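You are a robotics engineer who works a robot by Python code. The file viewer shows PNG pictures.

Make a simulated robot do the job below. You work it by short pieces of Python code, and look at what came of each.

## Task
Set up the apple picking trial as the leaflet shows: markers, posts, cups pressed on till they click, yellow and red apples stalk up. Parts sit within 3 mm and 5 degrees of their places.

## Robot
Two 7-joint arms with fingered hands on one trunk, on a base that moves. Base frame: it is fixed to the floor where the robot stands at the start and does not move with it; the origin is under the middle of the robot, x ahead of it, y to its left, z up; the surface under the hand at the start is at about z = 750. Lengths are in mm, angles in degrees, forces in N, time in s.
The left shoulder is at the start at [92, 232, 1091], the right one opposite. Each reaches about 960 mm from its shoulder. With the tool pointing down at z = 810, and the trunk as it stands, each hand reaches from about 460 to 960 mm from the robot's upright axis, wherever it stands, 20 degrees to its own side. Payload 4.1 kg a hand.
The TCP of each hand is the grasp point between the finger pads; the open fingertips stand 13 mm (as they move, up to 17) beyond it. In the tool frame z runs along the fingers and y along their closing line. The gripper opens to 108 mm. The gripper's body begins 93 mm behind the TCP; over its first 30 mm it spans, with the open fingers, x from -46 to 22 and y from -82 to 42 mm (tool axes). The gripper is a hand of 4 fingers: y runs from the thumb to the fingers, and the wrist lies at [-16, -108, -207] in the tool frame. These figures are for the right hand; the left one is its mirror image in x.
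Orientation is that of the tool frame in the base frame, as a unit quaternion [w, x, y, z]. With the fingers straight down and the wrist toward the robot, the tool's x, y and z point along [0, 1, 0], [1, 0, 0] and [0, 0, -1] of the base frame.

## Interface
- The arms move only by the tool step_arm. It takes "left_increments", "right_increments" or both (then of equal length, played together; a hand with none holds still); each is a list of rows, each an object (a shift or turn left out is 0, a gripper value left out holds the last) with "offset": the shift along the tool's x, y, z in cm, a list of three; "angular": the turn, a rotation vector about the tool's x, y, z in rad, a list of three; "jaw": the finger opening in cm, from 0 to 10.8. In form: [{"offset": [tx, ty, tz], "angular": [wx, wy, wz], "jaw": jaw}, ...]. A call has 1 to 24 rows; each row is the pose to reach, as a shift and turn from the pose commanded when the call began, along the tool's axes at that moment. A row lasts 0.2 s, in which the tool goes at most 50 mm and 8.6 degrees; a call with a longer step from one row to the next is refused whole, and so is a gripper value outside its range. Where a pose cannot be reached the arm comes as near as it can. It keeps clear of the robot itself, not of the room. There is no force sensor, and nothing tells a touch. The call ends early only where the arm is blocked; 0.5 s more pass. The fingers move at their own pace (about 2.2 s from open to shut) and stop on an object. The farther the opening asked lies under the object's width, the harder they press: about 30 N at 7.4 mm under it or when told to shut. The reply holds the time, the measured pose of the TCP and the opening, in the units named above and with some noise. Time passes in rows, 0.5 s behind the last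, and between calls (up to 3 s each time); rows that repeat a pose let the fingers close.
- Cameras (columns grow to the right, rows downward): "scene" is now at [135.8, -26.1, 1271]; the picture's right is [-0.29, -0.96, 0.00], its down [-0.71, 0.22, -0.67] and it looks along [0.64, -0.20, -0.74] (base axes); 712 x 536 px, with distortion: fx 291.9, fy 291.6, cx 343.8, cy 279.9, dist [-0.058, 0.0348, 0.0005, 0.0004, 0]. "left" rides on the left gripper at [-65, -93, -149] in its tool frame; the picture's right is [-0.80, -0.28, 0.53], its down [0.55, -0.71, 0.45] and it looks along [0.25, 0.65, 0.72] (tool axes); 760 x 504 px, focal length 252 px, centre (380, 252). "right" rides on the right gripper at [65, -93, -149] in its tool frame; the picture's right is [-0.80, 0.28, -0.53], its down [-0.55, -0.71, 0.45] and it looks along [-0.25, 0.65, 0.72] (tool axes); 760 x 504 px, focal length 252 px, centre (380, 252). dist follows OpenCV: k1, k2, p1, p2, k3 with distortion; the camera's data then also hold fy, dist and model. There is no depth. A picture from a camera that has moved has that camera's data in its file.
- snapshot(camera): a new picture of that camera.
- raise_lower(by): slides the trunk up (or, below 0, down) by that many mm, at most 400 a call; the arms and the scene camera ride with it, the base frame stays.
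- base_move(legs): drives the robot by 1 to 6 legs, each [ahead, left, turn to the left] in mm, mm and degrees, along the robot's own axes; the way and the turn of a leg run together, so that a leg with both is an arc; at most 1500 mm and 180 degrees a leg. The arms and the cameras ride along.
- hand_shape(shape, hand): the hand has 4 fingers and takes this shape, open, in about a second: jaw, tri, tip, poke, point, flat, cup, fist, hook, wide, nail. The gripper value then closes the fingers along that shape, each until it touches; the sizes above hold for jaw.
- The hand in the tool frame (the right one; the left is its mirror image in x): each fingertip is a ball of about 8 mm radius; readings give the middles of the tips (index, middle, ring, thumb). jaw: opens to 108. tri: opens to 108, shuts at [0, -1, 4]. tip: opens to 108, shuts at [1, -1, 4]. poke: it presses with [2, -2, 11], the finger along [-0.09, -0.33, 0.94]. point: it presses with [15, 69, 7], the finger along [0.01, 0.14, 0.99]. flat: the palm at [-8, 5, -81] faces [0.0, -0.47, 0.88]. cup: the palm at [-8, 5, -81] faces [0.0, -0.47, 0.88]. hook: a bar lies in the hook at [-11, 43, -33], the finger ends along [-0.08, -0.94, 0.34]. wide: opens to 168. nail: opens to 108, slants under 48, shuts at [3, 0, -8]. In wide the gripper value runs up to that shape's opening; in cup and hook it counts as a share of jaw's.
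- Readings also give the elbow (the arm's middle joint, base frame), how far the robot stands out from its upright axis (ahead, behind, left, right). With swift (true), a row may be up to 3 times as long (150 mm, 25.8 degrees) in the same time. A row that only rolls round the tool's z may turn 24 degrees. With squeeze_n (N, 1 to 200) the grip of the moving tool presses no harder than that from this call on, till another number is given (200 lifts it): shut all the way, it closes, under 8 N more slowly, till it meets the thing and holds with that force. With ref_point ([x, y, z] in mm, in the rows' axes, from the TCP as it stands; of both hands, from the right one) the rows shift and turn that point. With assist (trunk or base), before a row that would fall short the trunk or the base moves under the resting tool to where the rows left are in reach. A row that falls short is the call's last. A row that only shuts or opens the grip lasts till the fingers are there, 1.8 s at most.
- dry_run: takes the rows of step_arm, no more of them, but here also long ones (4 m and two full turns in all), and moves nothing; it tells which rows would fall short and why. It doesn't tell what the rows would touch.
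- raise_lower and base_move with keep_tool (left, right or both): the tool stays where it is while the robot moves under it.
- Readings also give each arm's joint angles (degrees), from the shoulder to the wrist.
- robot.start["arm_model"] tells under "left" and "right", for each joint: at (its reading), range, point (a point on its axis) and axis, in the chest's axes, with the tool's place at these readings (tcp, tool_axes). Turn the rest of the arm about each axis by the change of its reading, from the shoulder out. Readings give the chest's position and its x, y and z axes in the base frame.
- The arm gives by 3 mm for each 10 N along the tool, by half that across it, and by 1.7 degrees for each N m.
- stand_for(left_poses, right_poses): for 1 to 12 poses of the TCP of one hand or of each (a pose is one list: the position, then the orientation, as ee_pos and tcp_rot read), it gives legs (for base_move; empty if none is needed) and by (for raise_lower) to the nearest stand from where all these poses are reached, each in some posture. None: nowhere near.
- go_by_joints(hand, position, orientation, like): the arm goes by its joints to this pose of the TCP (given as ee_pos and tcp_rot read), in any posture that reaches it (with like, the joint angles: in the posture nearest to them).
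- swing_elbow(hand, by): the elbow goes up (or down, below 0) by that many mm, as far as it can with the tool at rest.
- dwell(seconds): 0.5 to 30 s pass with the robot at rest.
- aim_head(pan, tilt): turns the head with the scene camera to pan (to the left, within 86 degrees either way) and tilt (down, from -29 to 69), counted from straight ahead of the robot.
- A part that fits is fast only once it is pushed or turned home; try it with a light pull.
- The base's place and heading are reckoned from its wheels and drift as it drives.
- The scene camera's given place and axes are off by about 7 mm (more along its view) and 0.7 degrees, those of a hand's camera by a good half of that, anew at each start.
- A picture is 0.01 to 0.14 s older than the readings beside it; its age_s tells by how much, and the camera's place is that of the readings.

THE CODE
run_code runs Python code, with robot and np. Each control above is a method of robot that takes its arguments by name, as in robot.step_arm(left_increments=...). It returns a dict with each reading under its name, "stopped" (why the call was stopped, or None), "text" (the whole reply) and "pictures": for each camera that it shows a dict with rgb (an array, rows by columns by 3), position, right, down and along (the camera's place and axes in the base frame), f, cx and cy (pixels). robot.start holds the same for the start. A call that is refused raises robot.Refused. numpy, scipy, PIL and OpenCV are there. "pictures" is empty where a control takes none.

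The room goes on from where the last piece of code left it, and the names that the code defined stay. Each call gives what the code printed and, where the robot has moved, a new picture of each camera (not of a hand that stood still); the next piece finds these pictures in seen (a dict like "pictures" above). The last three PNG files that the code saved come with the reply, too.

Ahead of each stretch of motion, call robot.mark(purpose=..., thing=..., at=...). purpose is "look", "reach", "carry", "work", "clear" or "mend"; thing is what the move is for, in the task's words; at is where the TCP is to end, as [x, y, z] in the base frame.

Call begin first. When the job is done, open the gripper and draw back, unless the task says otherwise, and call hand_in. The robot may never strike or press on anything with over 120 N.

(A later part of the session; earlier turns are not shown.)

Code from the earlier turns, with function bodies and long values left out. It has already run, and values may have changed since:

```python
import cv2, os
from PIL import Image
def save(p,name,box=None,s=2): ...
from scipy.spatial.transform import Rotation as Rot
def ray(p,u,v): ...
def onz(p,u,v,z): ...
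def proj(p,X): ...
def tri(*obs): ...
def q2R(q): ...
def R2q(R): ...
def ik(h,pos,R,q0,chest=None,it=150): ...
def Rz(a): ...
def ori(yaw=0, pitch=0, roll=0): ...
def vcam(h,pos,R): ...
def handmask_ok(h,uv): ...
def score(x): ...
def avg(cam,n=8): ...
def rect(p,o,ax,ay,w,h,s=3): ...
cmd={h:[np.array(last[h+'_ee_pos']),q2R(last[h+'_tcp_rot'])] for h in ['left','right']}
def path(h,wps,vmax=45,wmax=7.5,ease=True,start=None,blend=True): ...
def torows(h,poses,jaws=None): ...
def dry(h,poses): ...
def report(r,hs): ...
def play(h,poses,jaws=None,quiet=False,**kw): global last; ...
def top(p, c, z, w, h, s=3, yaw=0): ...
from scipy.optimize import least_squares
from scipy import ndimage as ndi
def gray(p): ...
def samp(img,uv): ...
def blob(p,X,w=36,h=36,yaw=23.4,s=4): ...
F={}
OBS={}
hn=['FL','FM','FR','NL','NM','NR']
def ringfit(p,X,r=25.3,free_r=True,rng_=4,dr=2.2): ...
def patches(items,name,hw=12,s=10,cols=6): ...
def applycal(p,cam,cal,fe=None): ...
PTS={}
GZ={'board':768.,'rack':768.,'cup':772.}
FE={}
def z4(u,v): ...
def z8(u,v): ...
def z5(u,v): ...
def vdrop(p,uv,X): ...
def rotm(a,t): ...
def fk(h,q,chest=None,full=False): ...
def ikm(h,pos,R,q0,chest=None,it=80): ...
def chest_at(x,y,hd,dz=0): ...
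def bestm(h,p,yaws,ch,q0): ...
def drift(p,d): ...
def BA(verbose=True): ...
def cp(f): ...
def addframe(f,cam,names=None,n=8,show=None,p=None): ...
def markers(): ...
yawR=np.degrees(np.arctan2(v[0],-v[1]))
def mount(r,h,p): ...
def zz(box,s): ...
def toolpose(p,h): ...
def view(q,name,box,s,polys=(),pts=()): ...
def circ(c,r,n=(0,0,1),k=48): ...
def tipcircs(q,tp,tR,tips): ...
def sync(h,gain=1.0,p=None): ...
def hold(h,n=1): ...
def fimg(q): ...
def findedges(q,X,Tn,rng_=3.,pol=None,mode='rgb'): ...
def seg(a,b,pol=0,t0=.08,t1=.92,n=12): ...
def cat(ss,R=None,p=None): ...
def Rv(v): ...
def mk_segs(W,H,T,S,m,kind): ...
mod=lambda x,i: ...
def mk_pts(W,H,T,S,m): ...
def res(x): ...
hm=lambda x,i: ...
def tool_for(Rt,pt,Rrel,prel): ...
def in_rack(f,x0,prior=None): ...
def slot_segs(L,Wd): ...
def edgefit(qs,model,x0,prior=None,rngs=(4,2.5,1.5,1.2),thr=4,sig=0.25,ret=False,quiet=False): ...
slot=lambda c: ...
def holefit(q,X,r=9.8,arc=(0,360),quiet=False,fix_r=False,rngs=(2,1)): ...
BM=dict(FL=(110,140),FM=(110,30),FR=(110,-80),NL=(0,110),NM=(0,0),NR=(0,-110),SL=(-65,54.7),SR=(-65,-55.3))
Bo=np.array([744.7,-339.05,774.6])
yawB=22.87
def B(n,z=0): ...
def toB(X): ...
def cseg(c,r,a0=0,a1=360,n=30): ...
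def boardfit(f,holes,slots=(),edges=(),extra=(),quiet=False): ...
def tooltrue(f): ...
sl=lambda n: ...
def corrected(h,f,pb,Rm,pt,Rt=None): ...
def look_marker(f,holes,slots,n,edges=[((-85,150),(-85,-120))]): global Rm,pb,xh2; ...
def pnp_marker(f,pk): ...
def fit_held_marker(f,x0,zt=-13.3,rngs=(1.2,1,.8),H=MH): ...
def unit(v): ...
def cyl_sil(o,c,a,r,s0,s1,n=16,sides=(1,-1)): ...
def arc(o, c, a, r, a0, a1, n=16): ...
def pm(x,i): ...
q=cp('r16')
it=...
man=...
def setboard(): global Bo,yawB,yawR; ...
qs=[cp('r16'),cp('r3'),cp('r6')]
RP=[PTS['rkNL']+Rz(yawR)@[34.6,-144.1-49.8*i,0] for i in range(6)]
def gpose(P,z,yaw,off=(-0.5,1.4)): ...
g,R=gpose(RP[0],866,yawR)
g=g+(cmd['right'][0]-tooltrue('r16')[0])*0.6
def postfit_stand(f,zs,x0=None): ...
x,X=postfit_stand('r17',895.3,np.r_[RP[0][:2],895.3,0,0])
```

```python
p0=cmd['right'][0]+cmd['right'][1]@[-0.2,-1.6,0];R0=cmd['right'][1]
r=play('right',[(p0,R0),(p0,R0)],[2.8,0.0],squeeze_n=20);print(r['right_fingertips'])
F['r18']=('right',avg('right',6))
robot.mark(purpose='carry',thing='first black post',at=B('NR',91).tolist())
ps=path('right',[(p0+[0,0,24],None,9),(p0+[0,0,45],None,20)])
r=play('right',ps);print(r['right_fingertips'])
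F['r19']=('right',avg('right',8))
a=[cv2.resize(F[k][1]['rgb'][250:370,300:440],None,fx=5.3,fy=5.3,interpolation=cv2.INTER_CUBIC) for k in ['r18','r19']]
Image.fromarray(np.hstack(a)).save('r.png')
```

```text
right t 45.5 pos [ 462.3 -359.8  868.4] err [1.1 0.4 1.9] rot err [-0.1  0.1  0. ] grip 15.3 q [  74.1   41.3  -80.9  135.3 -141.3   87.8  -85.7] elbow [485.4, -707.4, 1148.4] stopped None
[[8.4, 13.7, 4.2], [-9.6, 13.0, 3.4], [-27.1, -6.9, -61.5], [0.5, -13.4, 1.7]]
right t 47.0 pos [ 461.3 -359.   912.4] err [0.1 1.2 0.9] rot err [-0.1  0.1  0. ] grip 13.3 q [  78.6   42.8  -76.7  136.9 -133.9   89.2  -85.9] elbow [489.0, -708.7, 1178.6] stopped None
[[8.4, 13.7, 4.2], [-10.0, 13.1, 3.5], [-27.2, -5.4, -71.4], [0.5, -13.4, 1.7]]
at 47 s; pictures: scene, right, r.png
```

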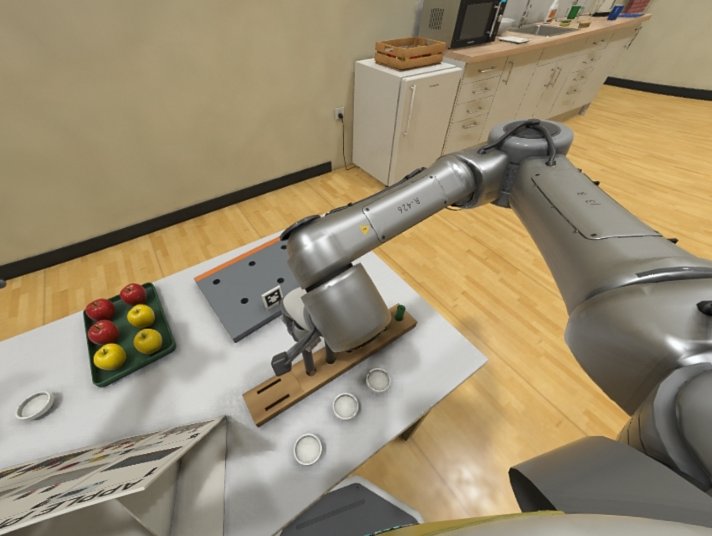

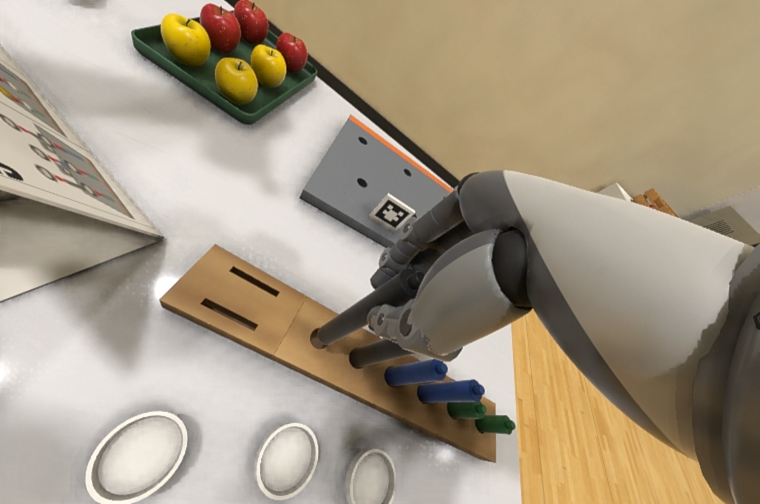

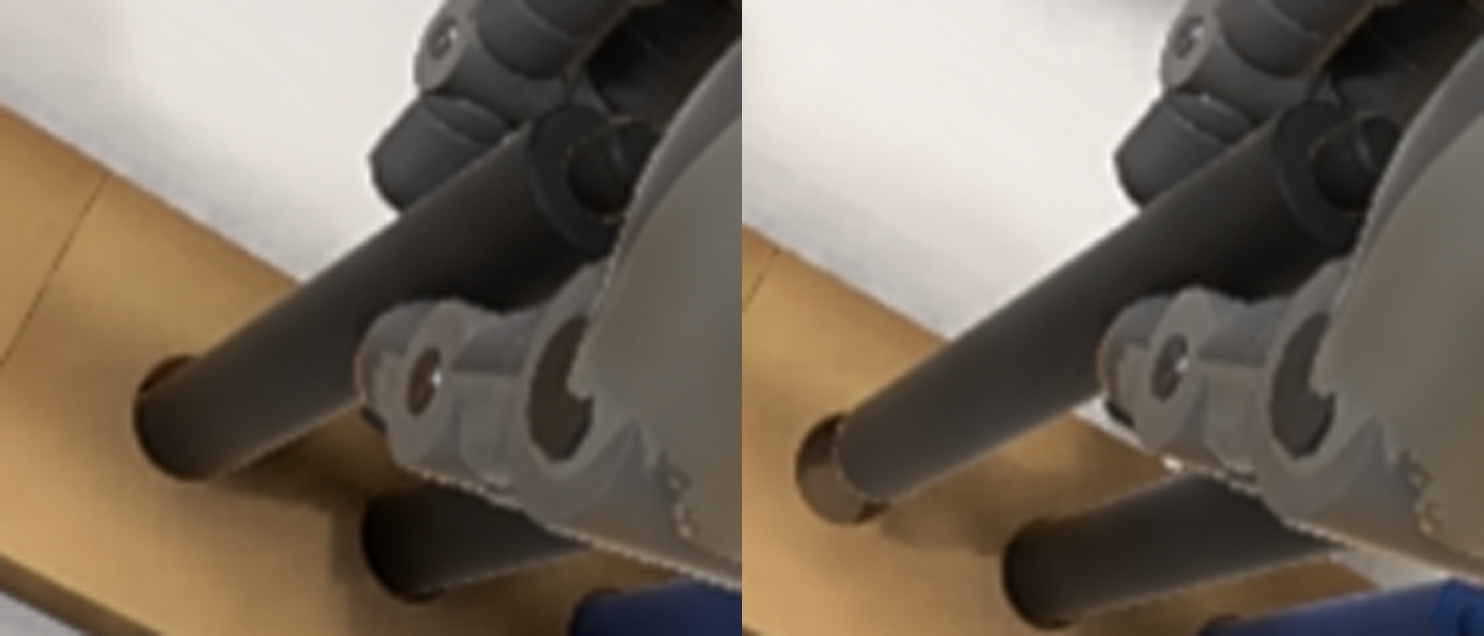

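```python
PR=9.8
def fit_post(f,x0,L,zt,rngs=(3,1.5,1),freeL=False,g0=(-0.5,1.4),gs=0.6,quiet=False,top_arc=True,s_lo=None):
    """x: shoulder centre in the tool frame, tilts, length"""
    q=cp(f);tp,tR=tooltrue(f);o=q['position']
    def geo(x):
        c=tp+tR@x[:3];a=tR@unit([np.tan(np.radians(x[3])),np.tan(np.radians(x[4])),1]);return c,a
    def m(x,i):
        c,a=geo(x);Lx=x[5]
        up_,lo_=cyl_sil(o,c,a,PR,-zt+14,Lx-4,n=20,sides=(SIDE,)),cyl_sil(o,c,a,PR,min(-zt+(s_lo or 48),Lx-8),Lx-4,n=14,sides=(-SIDE,))
        ss=up_+lo_+[arc(o,c+a*Lx,a,PR,-75,75,18)]
        if top_arc: ss+=[arc(o,c,a,PR,*((-30,80) if SIDE>0 else (-80,30)),12)]+cyl_sil(o,c,a,PR,2,-zt-8,n=6,sides=(SIDE,))
        return cat(ss)
    def prior(x):
        a=np.array([np.tan(np.radians(x[3])),np.tan(np.radians(x[4]))]);gp=x[:2]+a*(3-x[2])
        return np.r_[(x[2]-zt)/.5,(gp-g0)/gs,(x[5]-L)/(20 if freeL else .3)]
    x=edgefit([q],m,x0,rngs=rngs,thr=2.5,prior=prior,quiet=quiet)
    c,a=geo(x);pb=c+a*x[5];ab=Rz(yawB).T@a
    if not quiet:print('bottom in tool',np.round(tR.T@(pb-tp),2).tolist(),'on board',np.round(toB(pb),2).tolist(),'bottom leans (deg, board x,y)',np.round(np.degrees(ab[:2]),2).tolist())
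    return x,m(x,0)[0],pb,a
q=cp('r19');tp,tR=tooltrue('r19')
for SIDE in (1,-1): print(SIDE,proj(q,cyl_sil(q['position'],tp,tR[:,2],PR,0,10,n=2,sides=(SIDE,))[0][0]))
SIDE=1 if proj(q,cyl_sil(q['position'],tp,tR[:,2],PR,0,10,n=2,sides=(1,))[0][0])[0,1]<300 else -1
xp,X,pb,ax_=fit_post('r19',[-0.5,2.5,-29.5,0,-2,138],138,-29.5,freeL=True)
view(q,'r.png',(300,255,430,360),10,pts=X)
```

```text
1 [[378.  289.2]
 [370.9 293.8]]
-1 [[391.6 314.2]
 [383.8 317.9]]
fit rms px 0.34 n 64 / 70 x [0.43, 2.57, -30.32, -1.63, 1.37, 159.3] sd [0.2, 0.33, 0.43, 0.17, 0.25, 2.0]
bottom in tool [-4.09, 6.36, 128.87] on board [-263.97, 85.18, 8.99] bottom leans (deg, board x,y) [1.01, -1.77]
at 47 s; pictures: r.png
```

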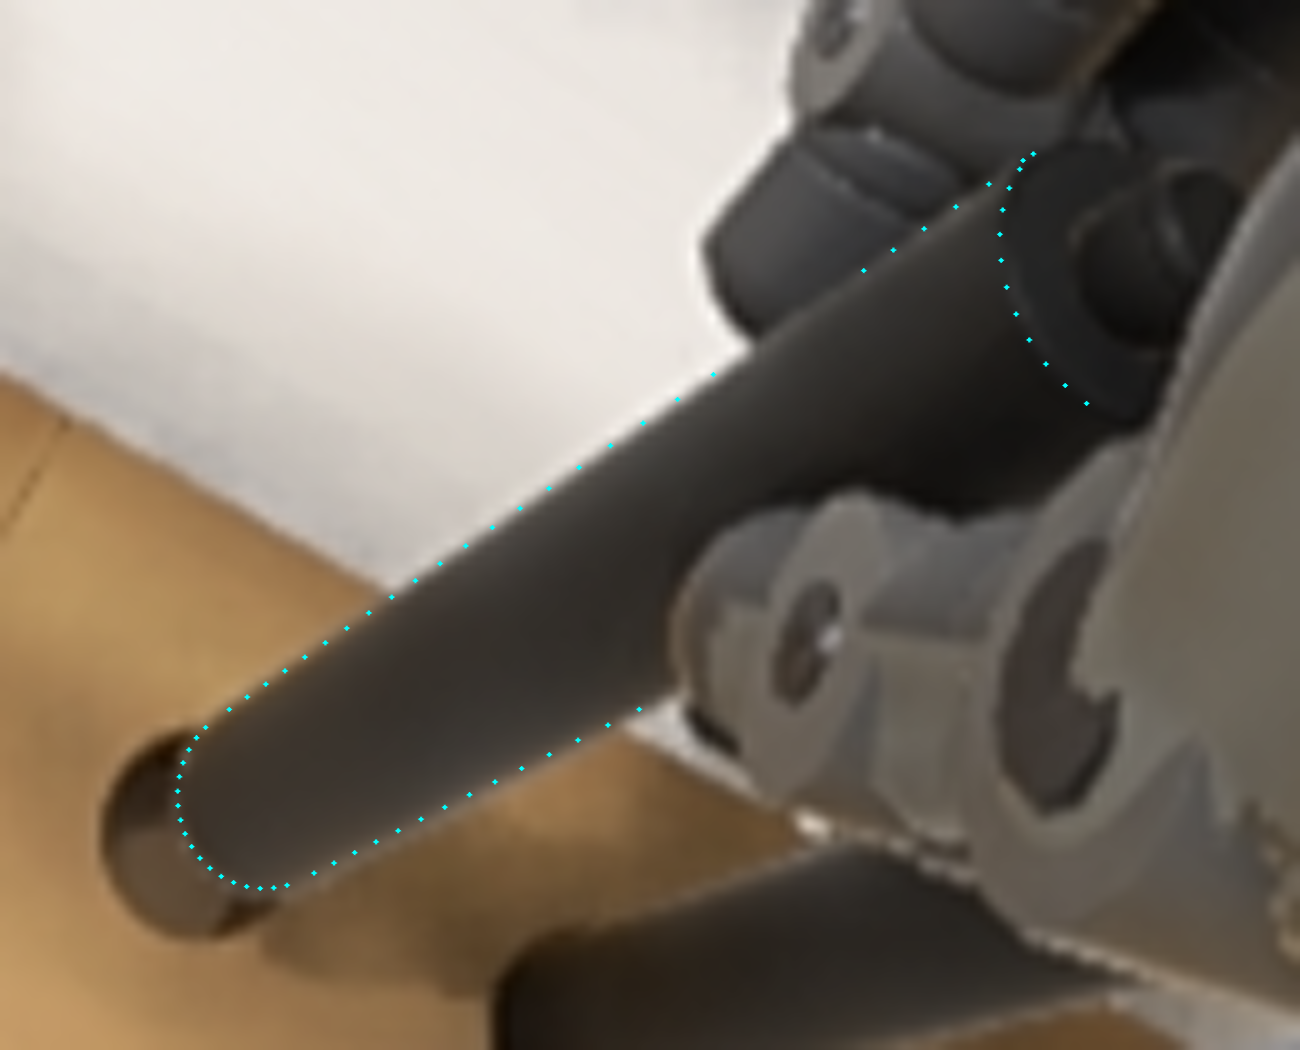

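```python
q=cp('r19')
x=edgefit([q],lambda x,i:arc(q['position'],np.r_[x[:2],774.8],np.array([0,0,1.]),x[2],-110,110,30),np.r_[RP[0][:2],11],rngs=(2,1))
hc=x.copy()
qq=dict(q);qq['rgb']=np.clip((q['f32']/255)**0.6*330-40,0,255).astype(np.uint8)
a=[view(qq,None,(305,322,340,355),20,pl) for pl in ([],[(circ(np.r_[hc[:2],774.8-d],hc[2]),c) for d,c in [(14,(255,0,0)),(18,(0,255,0)),(22,(0,0,255))]])]
Image.fromarray(np.hstack(a)).save('r.png')
q=cp('r12');qq=dict(q);qq['rgb']=np.clip((q['f32']/255)**0.5*500-80,0,255).astype(np.uint8)
a=[view(qq,None,(306,227,341,260),20,pl) for pl in ([],[(circ(PTS['NL']-[0,0,d],10.1),c) for d,c in [(0,(255,255,0)),(14,(255,0,0)),(18,(0,255,0)),(22,(0,0,255))]])]
Image.fromarray(np.hstack(a)).save('l.png')
for L_ in (136,138.7,142): xp,X,pb,ax_=fit_post('r19',[-0.5,2.5,-29.5,0,-2,L_],L_,-29.5)
```

```text
fit rms px 0.1 n 30 / 30 x [464.19, -361.07, 11.28] sd [0.12, 0.08, 0.08]
fit rms px 0.71 n 70 / 70 x [-0.63, 4.12, -27.74, 0.59, -1.9, 136.59] sd [0.18, 0.29, 0.38, 0.06, 0.1, 0.3]
bottom in tool [0.77, -0.4, 108.77] on board [-270.13, 90.7, 29.11] bottom leans (deg, board x,y) [-2.01, 0.77]
fit rms px 0.67 n 70 / 70 x [-0.5, 3.95, -28.05, 0.29, -1.47, 139.21] sd [0.18, 0.29, 0.38, 0.06, 0.1, 0.3]
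bottom in tool [0.21, 0.38, 111.12] on board [-269.42, 90.06, 26.76] bottom leans (deg, board x,y) [-1.61, 0.43]
fit rms px 0.6 n 69 / 70 x [-0.33, 3.74, -28.43, -0.06, -1.03, 142.38] sd [0.18, 0.29, 0.38, 0.06, 0.1, 0.3]
bottom in tool [-0.49, 1.19, 113.93] on board [-268.69, 89.29, 23.95] bottom leans (deg, board x,y) [-1.21, 0.03]
at 47 s; pictures: r.png, l.png
```

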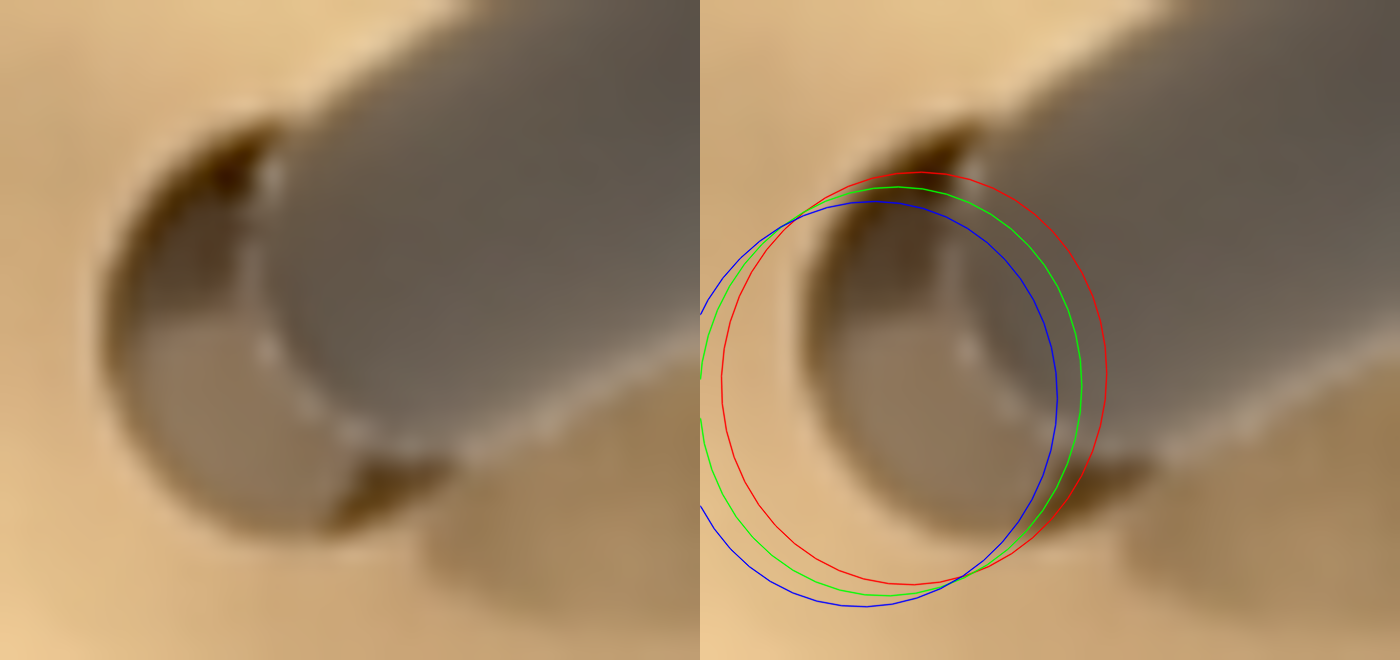

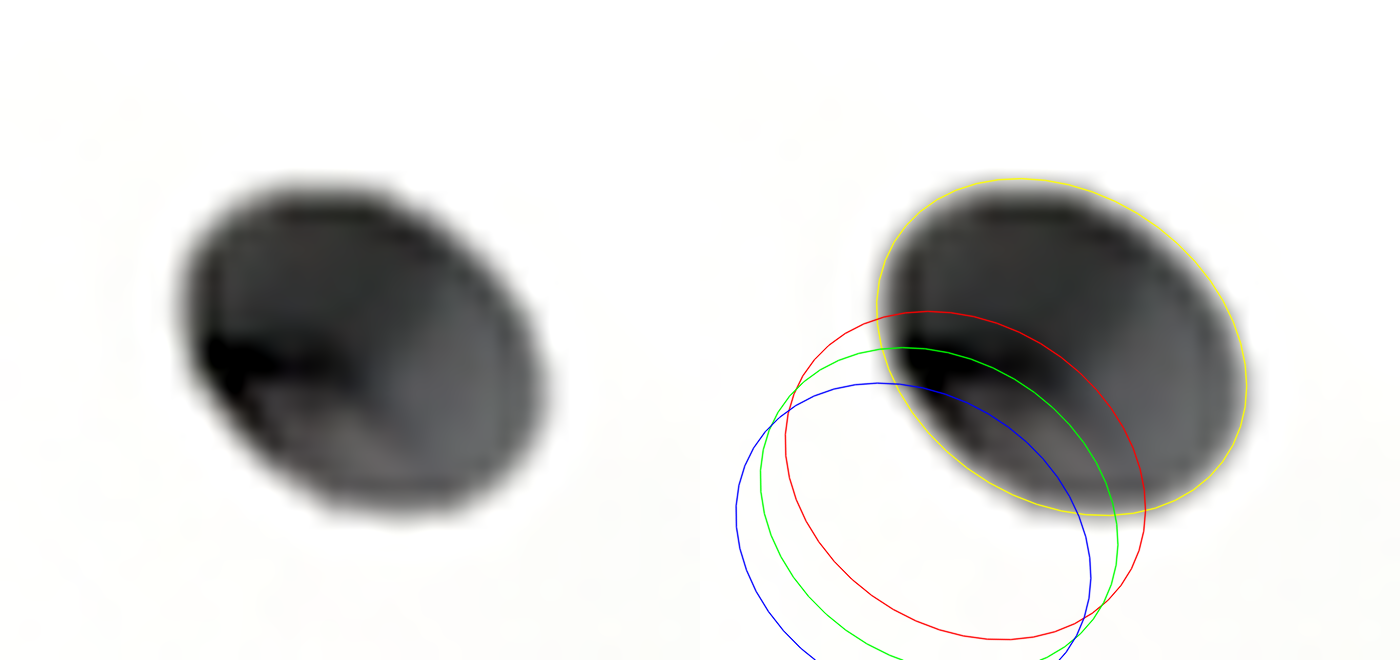

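```python
def fit_post(f,x0,L,zt,rngs=(3,1.5,1),g0=(-0.5,1.4),gs=0.8,quiet=False,top_arc=True,s_lo=48,bottom=True):
    q=cp(f);tp,tR=tooltrue(f);o=q['position']
    def geo(x):
        c=tp+tR@x[:3];a=tR@unit([np.tan(np.radians(x[3])),np.tan(np.radians(x[4])),1]);return c,a
    def m(x,i):
        c,a=geo(x);pr=x[5];Le=L-3 if bottom is True else L-bottom
        ss=cyl_sil(o,c,a,pr,-zt+14,Le,n=20,sides=(1,))+cyl_sil(o,c,a,pr,min(-zt+s_lo,Le-5),Le,n=14,sides=(-1,))
        if bottom is True: ss+=[arc(o,c+a*L,a,pr,-80,80,24)]
        if top_arc: ss+=[arc(o,c,a,9.9,-30,80,12)]+cyl_sil(o,c,a,9.8,2,-zt-8,n=6,sides=(1,))
        return cat(ss)
    def prior(x):
        a=np.array([np.tan(np.radians(x[3])),np.tan(np.radians(x[4]))]);gp=x[:2]+a*(3-x[2])
        return np.r_[(x[2]-zt)/.4,(gp-g0)/gs,(x[5]-9.6)/.4]
    x=edgefit([q],m,x0,rngs=rngs,thr=2.5,prior=prior,quiet=quiet)
    c,a=geo(x);pb=c+a*L;ab=Rz(yawB).T@a
    if not quiet:print('bottom in tool',np.round(tR.T@(pb-tp),2).tolist(),'on board',np.round(toB(pb),2).tolist(),'bottom leans (deg, board x,y)',np.round(np.degrees(ab[:2]),2).tolist())
    return x,m(x,0)[0],pb,a
print(tooltrue('r18')[0],tooltrue('r17')[0])
xp,X,pb,ax_=fit_post('r19',[-0.5,2.5,-29.5,0,-1,9.6],140.5,-29.3)
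def Rfrom(a,b):
    v=np.cross(a,b);s=np.linalg.norm(v)
    return np.eye(3) if s<1e-9 else Rot.from_rotvec(v/s*np.arctan2(s,a@b)).as_matrix()
def post_tool(x,L,pt,yaw):
    a=unit([np.tan(np.radians(x[3])),np.tan(np.radians(x[4])),1]);R=ori(yaw)@Rfrom(a,np.array([0,0,1.]))
    return np.array(pt)-R@(x[:3]+a*L),R
pa,Ra=post_tool(xp,140.5,B('NR',12),-5)
p0=cmd['right'][0]
ps=path('right',[(p0+[55,5,25],None,30),(np.array([620,-385,965.]),ori(5),45),(pa+[-20,8,66],Ra,45),(pa+[0,0,40],None,30),(pa,Ra,22)])
print(pa,dry('right',ps+[(pa-[0,0,35],Ra)])['text'],len(ps))
```

```text
[ 461.6 -360.6  866.1] [ 463.1 -358.6  865. ]
fit rms px 0.34 n 69 / 76 x [0.19, 2.94, -29.5, 0.22, -1.26, 9.26] sd [0.18, 0.29, 0.36, 0.05, 0.08, 0.04]
bottom in tool [0.74, -0.15, 110.97] on board [-269.9, 90.65, 26.91] bottom leans (deg, board x,y) [-1.42, 0.34]
[ 785.6 -439.9  897. ] every row is in reach
right fingertips at the last pose, as now bent (base frame): [[801.0, -431.0, 859.0], [799.0, -450.0, 859.0], [778.0, -465.0, 933.0], [773.0, -437.0, 860.0]] 12
at 47 s; pictures: scene
```

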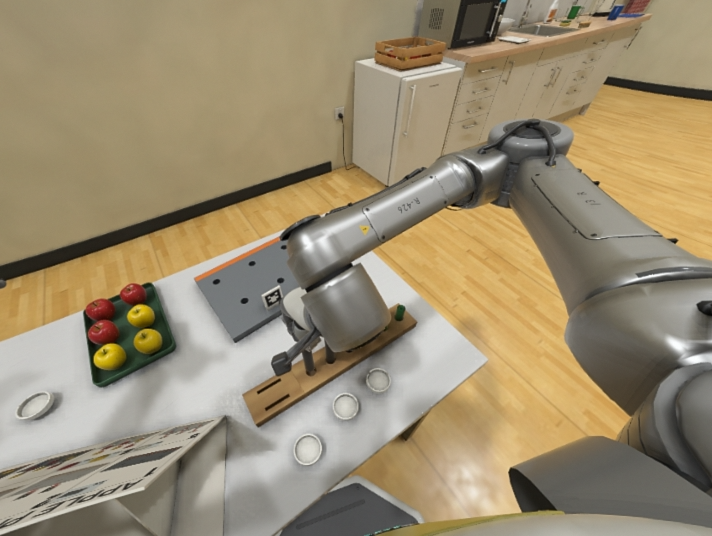

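```python
r=play('right',ps)
F['r20']=('right',avg('right',8));sync('right',0.3,F['r20'][1])
q=cp('r20');print({n:proj(q,B(n))[0] for n in BM})
q=boardfit('r20',['FL','FM','NL','NM'],[],[((-85,180),(-85,100)),((-80,184.6),(160,184.6))])
xp,X,pb,ax_=fit_post('r20',xp,140.5,-29.3)
view(q,'r.png',(300,255,430,360),10,[circ(B('NR'),10.1)],pts=X)
F['s20']=('scene',avg('scene',10));s=cp('s20')
view(s,'s.png',(285,200,345,285),12,[circ(B('NR'),10.1),(circ(pb,9.8),(0,255,0))])
```

```text
right t 49.9 pos [ 786.8 -439.   897.1] err [1.2 0.9 0.1] rot err [0.2 0.  0.1] grip 13.2 q [  78.1   43.7  -75.4   80.5 -126.7   64.9 -112.9] elbow [485.2, -714.5, 1182.0] stopped None
right tool [ 785.9 -440.2  896.3] d [ 0.3 -0.4 -0.7] drot [0.01, 0.11, 0.1]
{'FL': array([-10.1, 188.4]), 'FM': array([179.1, 221.3]), 'FR': array([295.1, 241.5]), 'NL': array([-35.9, 344.6]), 'NM': array([192.9, 339.3]), 'NR': array([321.4, 336.3]), 'SL': array([ 54.5, 457.3]), 'SR': array([259.1, 420.1])}
fit rms px 0.14 n 73 / 170 x [-0.9, -1.4, -0.66, -0.11, 0.07, 0.01, 10.15] sd [0.41, 0.36, 0.39, 0.08, 0.09, 0.03, 0.03]
fit rms px 0.17 n 64 / 76 x [0.16, 2.63, -29.21, 0.35, -1.49, 9.56] sd [0.19, 0.29, 0.37, 0.06, 0.09, 0.05]
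bottom in tool [1.02, -1.02, 111.24] on board [1.1, -108.43, 11.67] bottom leans (deg, board x,y) [-0.13, 0.35]
at 50 s; pictures: scene, right, r.png, s.png
```

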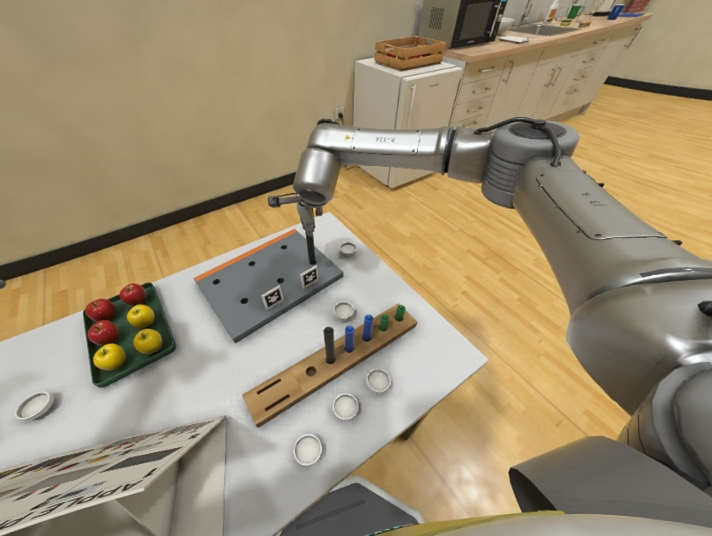

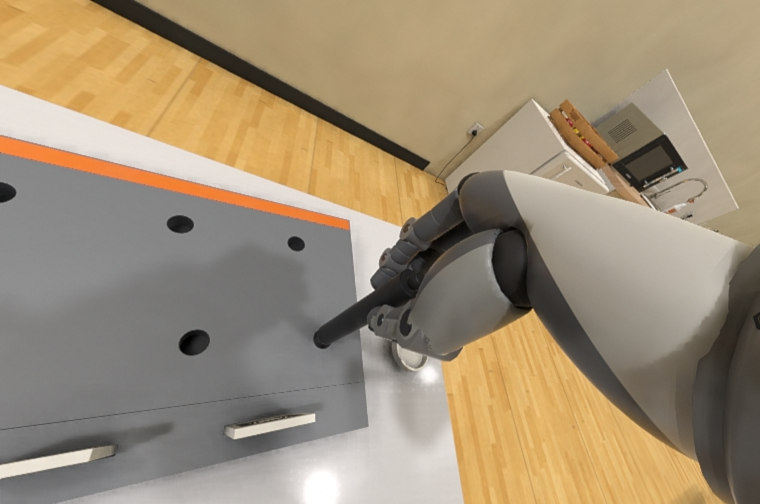

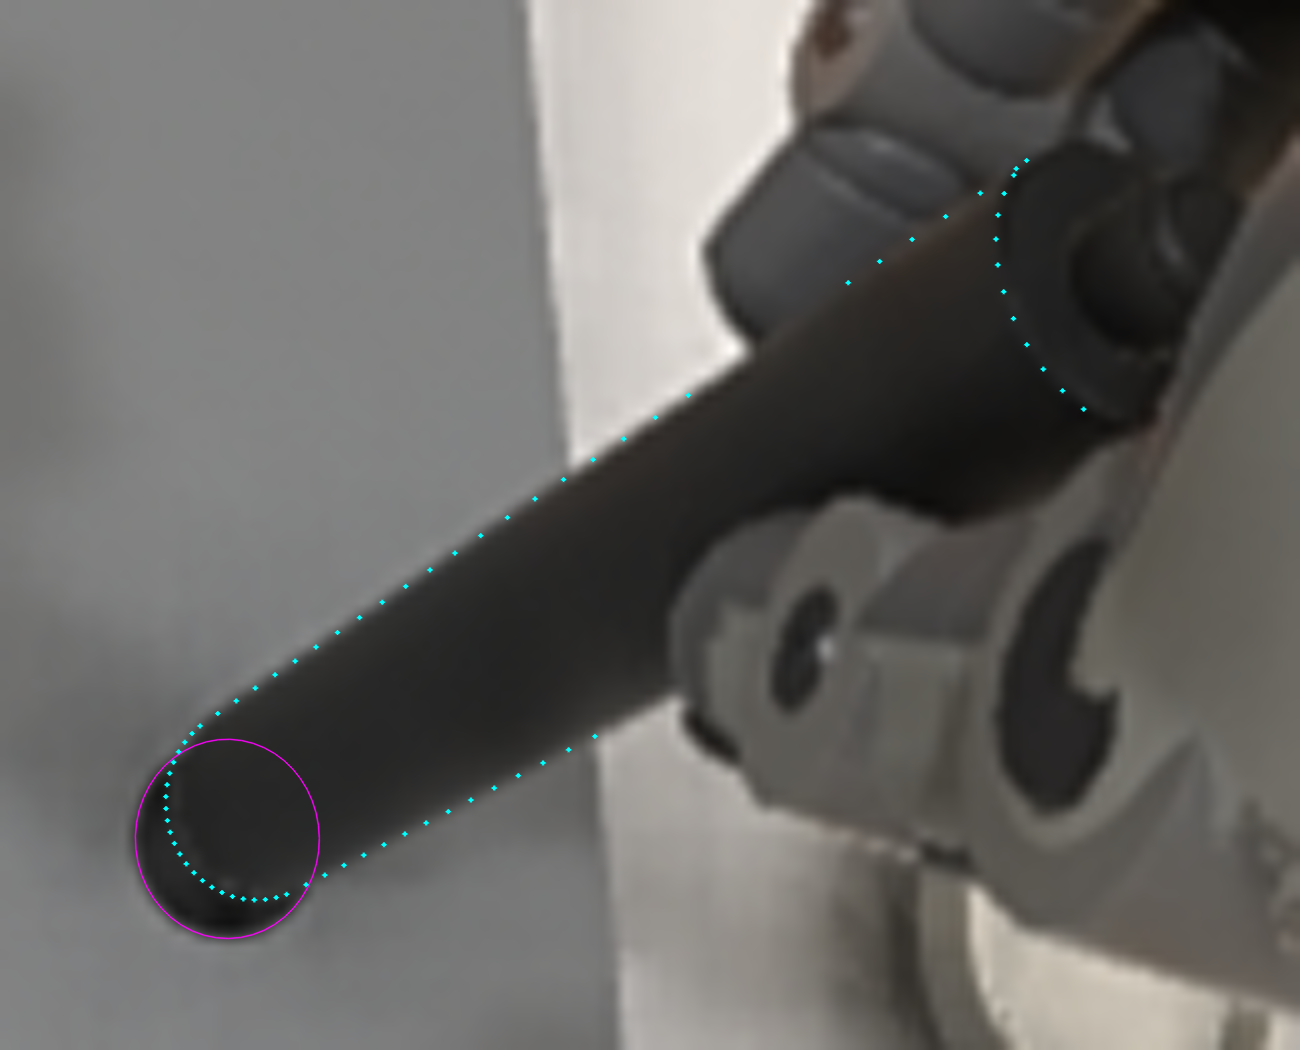

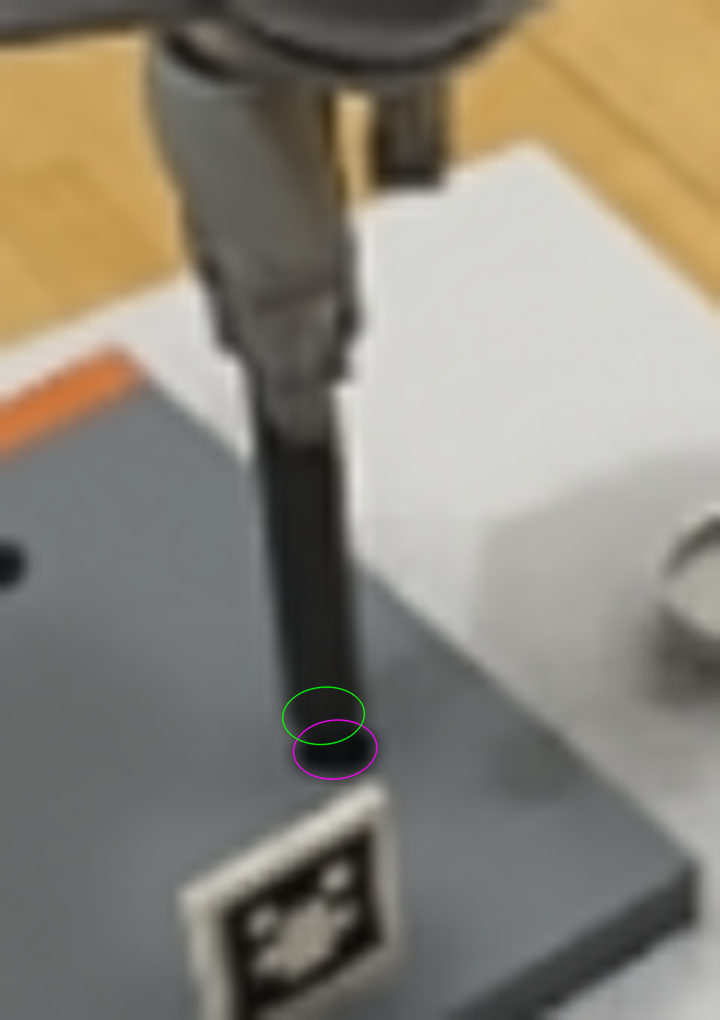

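```python
_fe=findedges
def findedges(q,X,Tn,rng_=3.,pol=None):
    a,n,b=_fe(q,X,Tn,rng_,pol);H,W=q['rgb'].shape[:2]
    ok=(a[:,0]>4)&(a[:,0]<W-5)&(a[:,1]>4)&(a[:,1]<H-5)&((X-q['position'])@q['along']>10)
    return a,n,b*ok
F['r20']=('right',avg('right',24))
q=boardfit('r20',['FM','FR','NM'],[],[],extra=[arc(cp('r20')['position'],B('NR'),np.array([0,0,1.]),10,-70,70,20)])
xp,X,pb,ax_=fit_post('r20',xp,140.5,-29.3)
def enh(q,lo,hi):
    qq=dict(q);qq['rgb']=np.clip((fimg(q)-lo)/(hi-lo)*255,0,255).astype(np.uint8);return qq
a=[view(enh(q,10,70),None,(305,318,345,355),18,pl,pt) for pl,pt in (([],[]),([circ(B('NR'),10.1)],X))]
b=[view(enh(cp('r19'),20,120),None,(305,318,345,355),18,pl,pt) for pl,pt in (([],[]),)]
qv=dict(q);qv['rgb']=enh(cp('r19'),20,120)['rgb'];b.append(view(qv,None,(305,318,345,355),18,[],X))
Image.fromarray(np.vstack([np.hstack(a),np.hstack(b)])).save('r.png')
```

```text
fit rms px 0.13 n 109 / 110 x [-1.01, -1.73, -0.81, -0.03, 0.04, 0.01, 10.11] sd [0.36, 0.35, 0.26, 0.07, 0.08, 0.03, 0.03]
fit rms px 0.67 n 75 / 76 x [0.07, 3.11, -28.52, 1.2, -3.34, 9.44] sd [0.18, 0.28, 0.36, 0.05, 0.08, 0.05]
bottom in tool [3.01, -5.07, 111.71] on board [-1.52, -104.8, 11.31] bottom leans (deg, board x,y) [-1.42, 1.9]
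at 50 s; pictures: r.png
```

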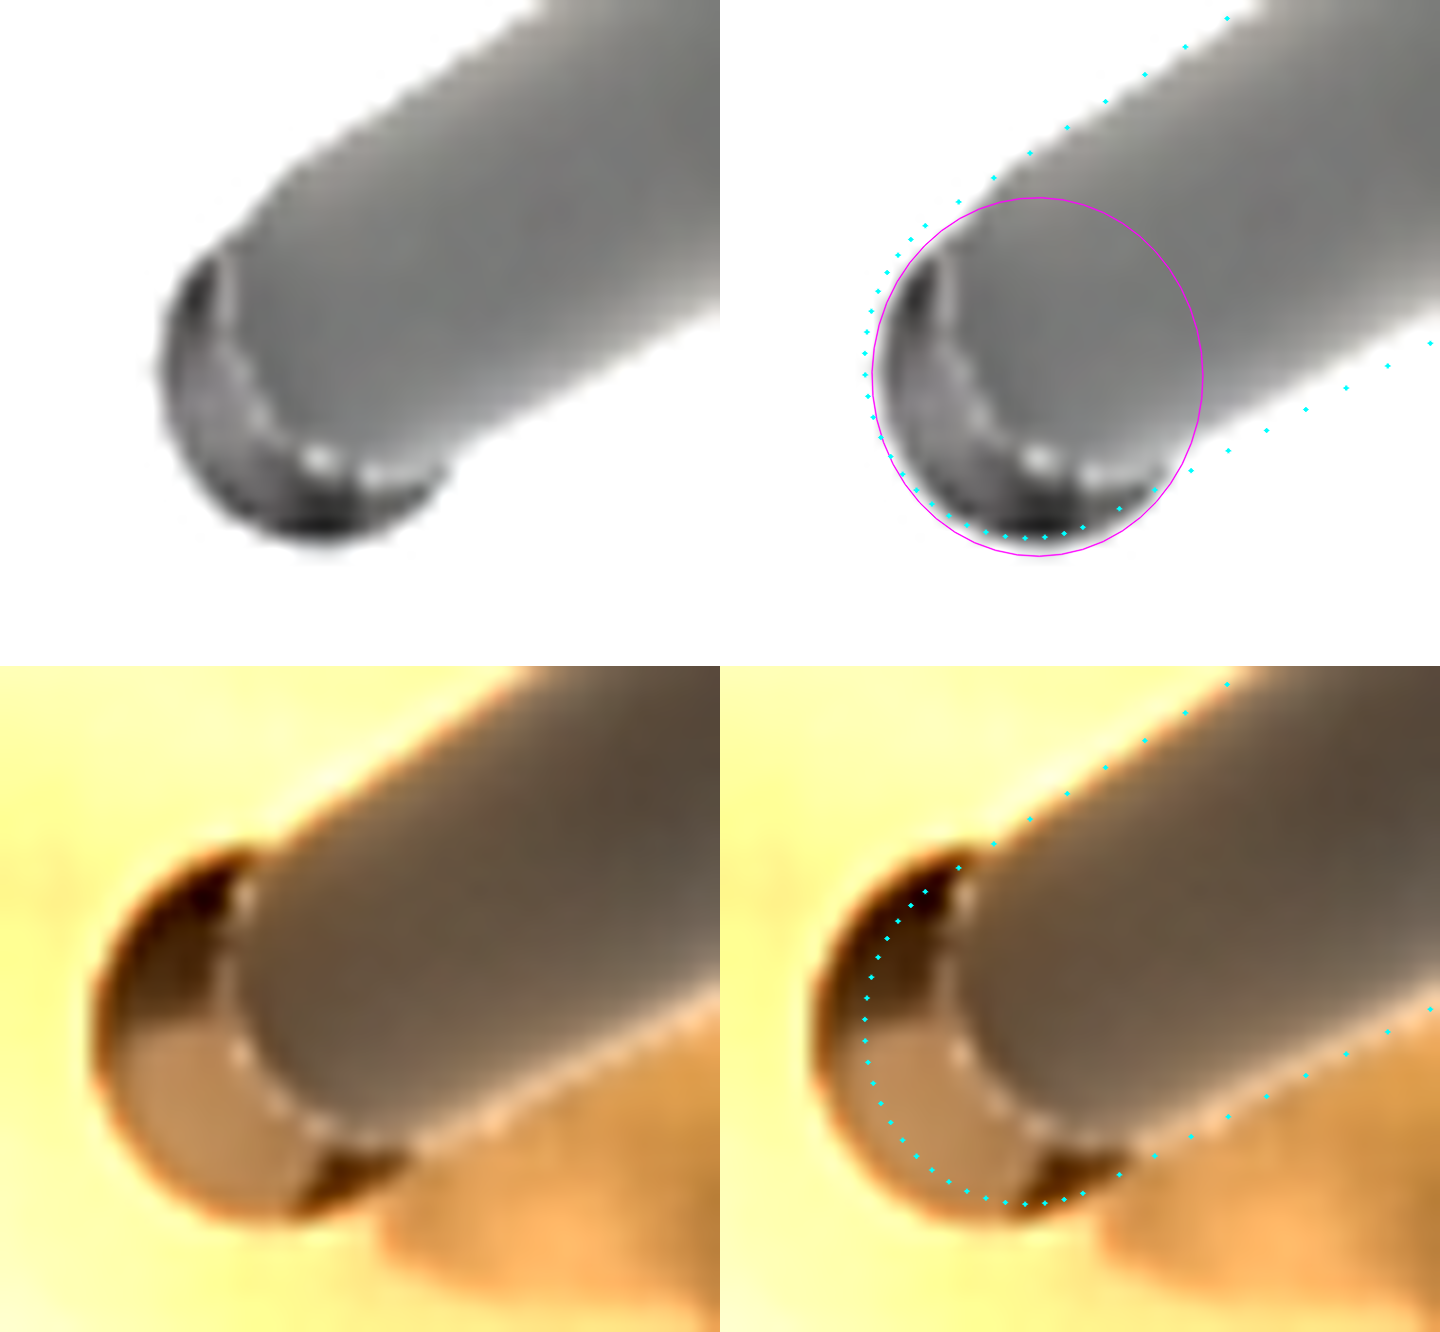

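```python
def findedges(q,X,Tn,rng_=3.,pol=None):
    uv=proj(q,X);t=proj(q,X+Tn*0.2)-uv;t/=np.linalg.norm(t,axis=1)[:,None];n=np.c_[t[:,1],-t[:,0]]
    s=np.arange(-rng_-2,rng_+2.01,.2);im=fimg(q);prof=0
    for o in (-.7,0,.7):
        pts=uv[:,None,:]+n[:,None,:]*s[None,:,None]+t[:,None,:]*o
        prof=prof+np.stack([samp(im[...,c],pts) for c in range(3)],-1)/3
    d=ndi.gaussian_filter1d(prof,2.5,axis=1,order=1,mode='nearest')*5
    m=np.linalg.norm(d,axis=2)/1.73
    if pol is not None:
        m=np.where(np.abs(pol)[:,None]==1,d.mean(2)*pol[:,None],m)
        if (pol==2).any():
            g=ndi.gaussian_filter1d(prof.mean(2),1.5,axis=1,mode='nearest')
            m=np.where(pol[:,None]==2,np.minimum(g-np.roll(g,6,1),g-np.roll(g,-6,1))+1,m)
        if (pol==3).any():   # colour edge: ignore brightness
            ch=prof/(prof.sum(2,keepdims=True)+15);dc=ndi.gaussian_filter1d(ch,2.5,axis=1,order=1,mode='nearest')*5
            m=np.where(pol[:,None]==3,np.linalg.norm(dc,axis=2)*200,m)
    mm=m[:,10:-10]*np.exp(-0.5*(s[10:-10]/(rng_*1.2))**2);i=mm.argmax(1)+10;k=np.arange(len(X))
    for _ in range(3):
        i=np.clip(i+(m[k,i+1]>m[k,i]).astype(int)-(m[k,i-1]>m[k,i]).astype(int),1,len(s)-2)
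    a,b,c=m[k,i-1],m[k,i],m[k,i+1];off=s[i]+.2*np.clip(.5*(a-c)/np.minimum(a-2*b+c,-1e-6),-1,1)
    P=uv+n*off[:,None];H,W=q['rgb'].shape[:2]
    ok=(P[:,0]>4)&(P[:,0]<W-5)&(P[:,1]>4)&(P[:,1]<H-5)&((X-q['position'])@q['along']>10)
    return P,n,b*ok
def wp(s,p): return s[0],s[1],np.full(len(s[0]),p)
def fit_post(f,x0,L,zt,rngs=(2,1.2,1),g0=(-0.3,1.6),gs=0.8,quiet=False,top_arc=True,s_lo=48,bottom=True,bpol=2):
    q=cp(f);tp,tR=tooltrue(f);o=q['position']
    def geo(x):
        c=tp+tR@x[:3];a=tR@unit([np.tan(np.radians(x[3])),np.tan(np.radians(x[4])),1]);return c,a
    def m(x,i):
        c,a=geo(x);pr=x[5];Le=L-5 if bottom is True else L-bottom
        ss=cyl_sil(o,c,a,pr,min(-zt+14,Le-8),Le,n=20,sides=(1,))+cyl_sil(o,c,a,pr,min(-zt+s_lo,Le-5),Le,n=14,sides=(-1,))
        if bottom is True: ss+=[wp(arc(o,c+a*L,a,pr,-70,70,24),bpol)]
        if top_arc: ss+=[arc(o,c,a,9.9,-30,80,12)]+cyl_sil(o,c,a,9.8,2,-zt-8,n=6,sides=(1,))
        return cat(ss)
    def prior(x):
        a=np.array([np.tan(np.radians(x[3])),np.tan(np.radians(x[4]))]);gp=x[:2]+a*(3-x[2])
        return np.r_[(x[2]-zt)/.4,(gp-g0)/gs,(x[5]-9.6)/.4]
    x=edgefit([q],m,x0,rngs=rngs,thr=2.5,prior=prior,quiet=quiet)
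    c,a=geo(x);pb=c+a*L;ab=Rz(yawB).T@a
    if not quiet:print('bottom in tool',np.round(tR.T@(pb-tp),2).tolist(),'on board',np.round(toB(pb),2).tolist(),'bottom leans (deg, board x,y)',np.round(np.degrees(ab[:2]),2).tolist())
    return x,m(x,0)[0],pb,a
x19=fit_post('r19',[0.19,2.94,-29.5,0.22,-1.26,9.5],140.5,-29.3)[0]
xp,X,pb,ax_=fit_post('r20',x19,140.5,-29.3)
view(enh(cp('r20'),10,110),'r.png',(305,300,365,355),18,[circ(B('NR'),10.1)],X)
```

```text
fit rms px 0.31 n 68 / 76 x [0.21, 3.03, -29.42, 0.22, -1.42, 9.25] sd [0.18, 0.29, 0.36, 0.05, 0.08, 0.05]
bottom in tool [0.74, -0.46, 111.03] on board [-270.2, 90.68, 26.84] bottom leans (deg, board x,y) [-1.57, 0.35]
fit rms px 0.19 n 59 / 76 x [0.13, 2.55, -29.3, 0.11, -1.02, 9.6] sd [0.19, 0.29, 0.37, 0.06, 0.08, 0.05]
bottom in tool [0.4, 0.06, 111.17] on board [1.78, -109.49, 11.97] bottom leans (deg, board x,y) [0.12, -0.15]
at 50 s; pictures: r.png
```

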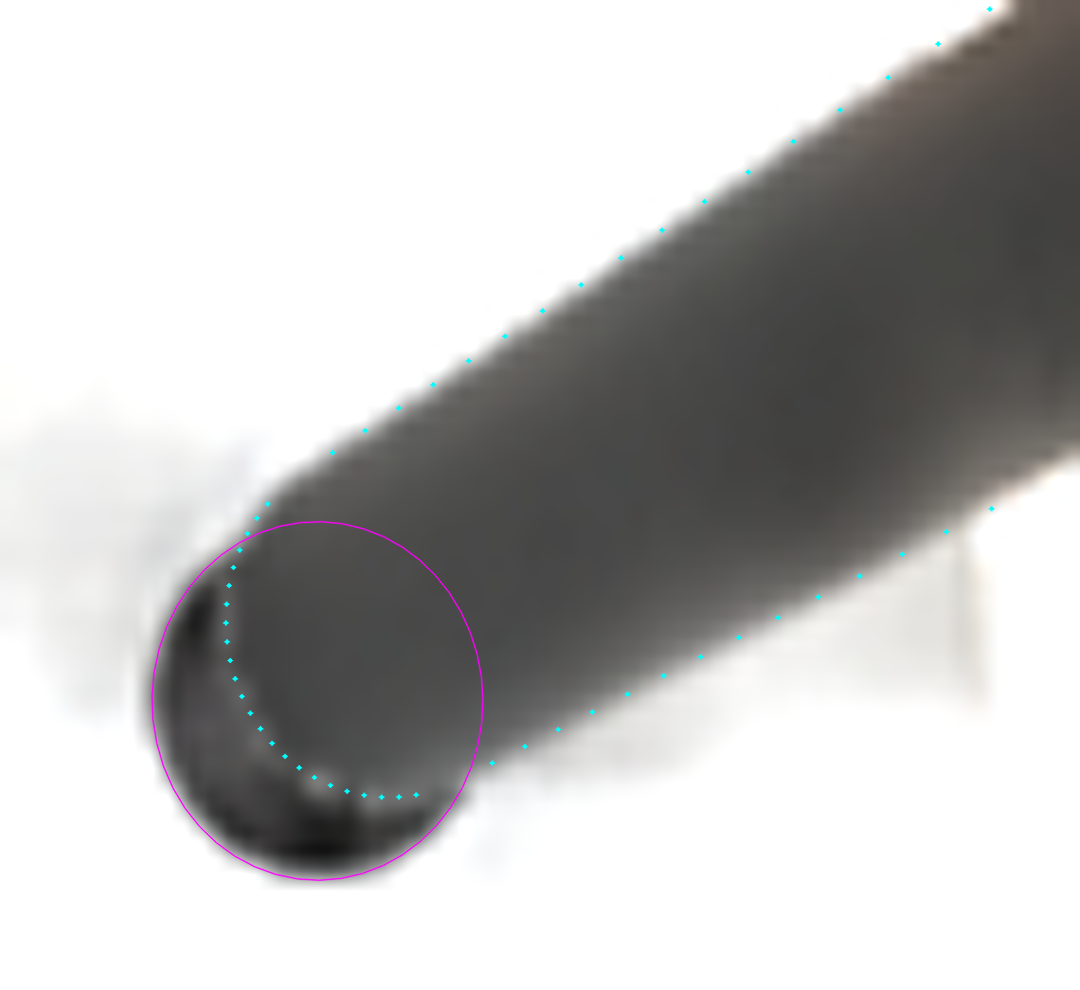

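```python
def post_correct(f,pb,ax_,pt):
    return corrected('right',f,pb,np.eye(3),pt,Rfrom(ax_,np.array([0,0,-1.])))
t=post_correct('r20',pb,ax_,B('NR',4))
r=play('right',path('right',[(*t,6)]))
F['r21']=('right',avg('right',20))
q=boardfit('r21',['FM','FR','NM'],[],[((-60,-154.6),(150,-154.6))][:0],extra=[arc(cp('r21')['position'],B('NR'),np.array([0,0,1.]),10,-50,50,12)])
xp,X,pb,ax_=fit_post('r21',xp,140.5,-29.3,rngs=(1,.8,.8))
view(enh(q,10,110),'r.png',(305,300,365,355),18,[circ(B('NR'),10.1)],X)
```

```text
right t 50.8 pos [ 784.  -441.6  889.7] err [-0.6 -0.3  0.8] rot err [ 0.1 -0.2  0. ] grip 13.2 q [  77.4   43.7  -75.8   80.6 -127.4   64.3 -112.5] elbow [483.9, -713.6, 1175.1] stopped None
fit rms px 0.16 n 102 / 102 x [-0.99, -0.77, -0.12, 0.08, 0.09, -0.0, 10.13] sd [0.34, 0.33, 0.27, 0.07, 0.08, 0.03, 0.03]
fit rms px 0.14 n 48 / 76 x [0.18, 2.58, -29.27, 0.04, -0.96, 9.59] sd [0.19, 0.29, 0.37, 0.06, 0.09, 0.05]
bottom in tool [0.27, 0.23, 111.21] on board [-0.1, -111.64, 2.8] bottom leans (deg, board x,y) [0.23, -0.22]
at 51 s; pictures: scene, right, r.png
```

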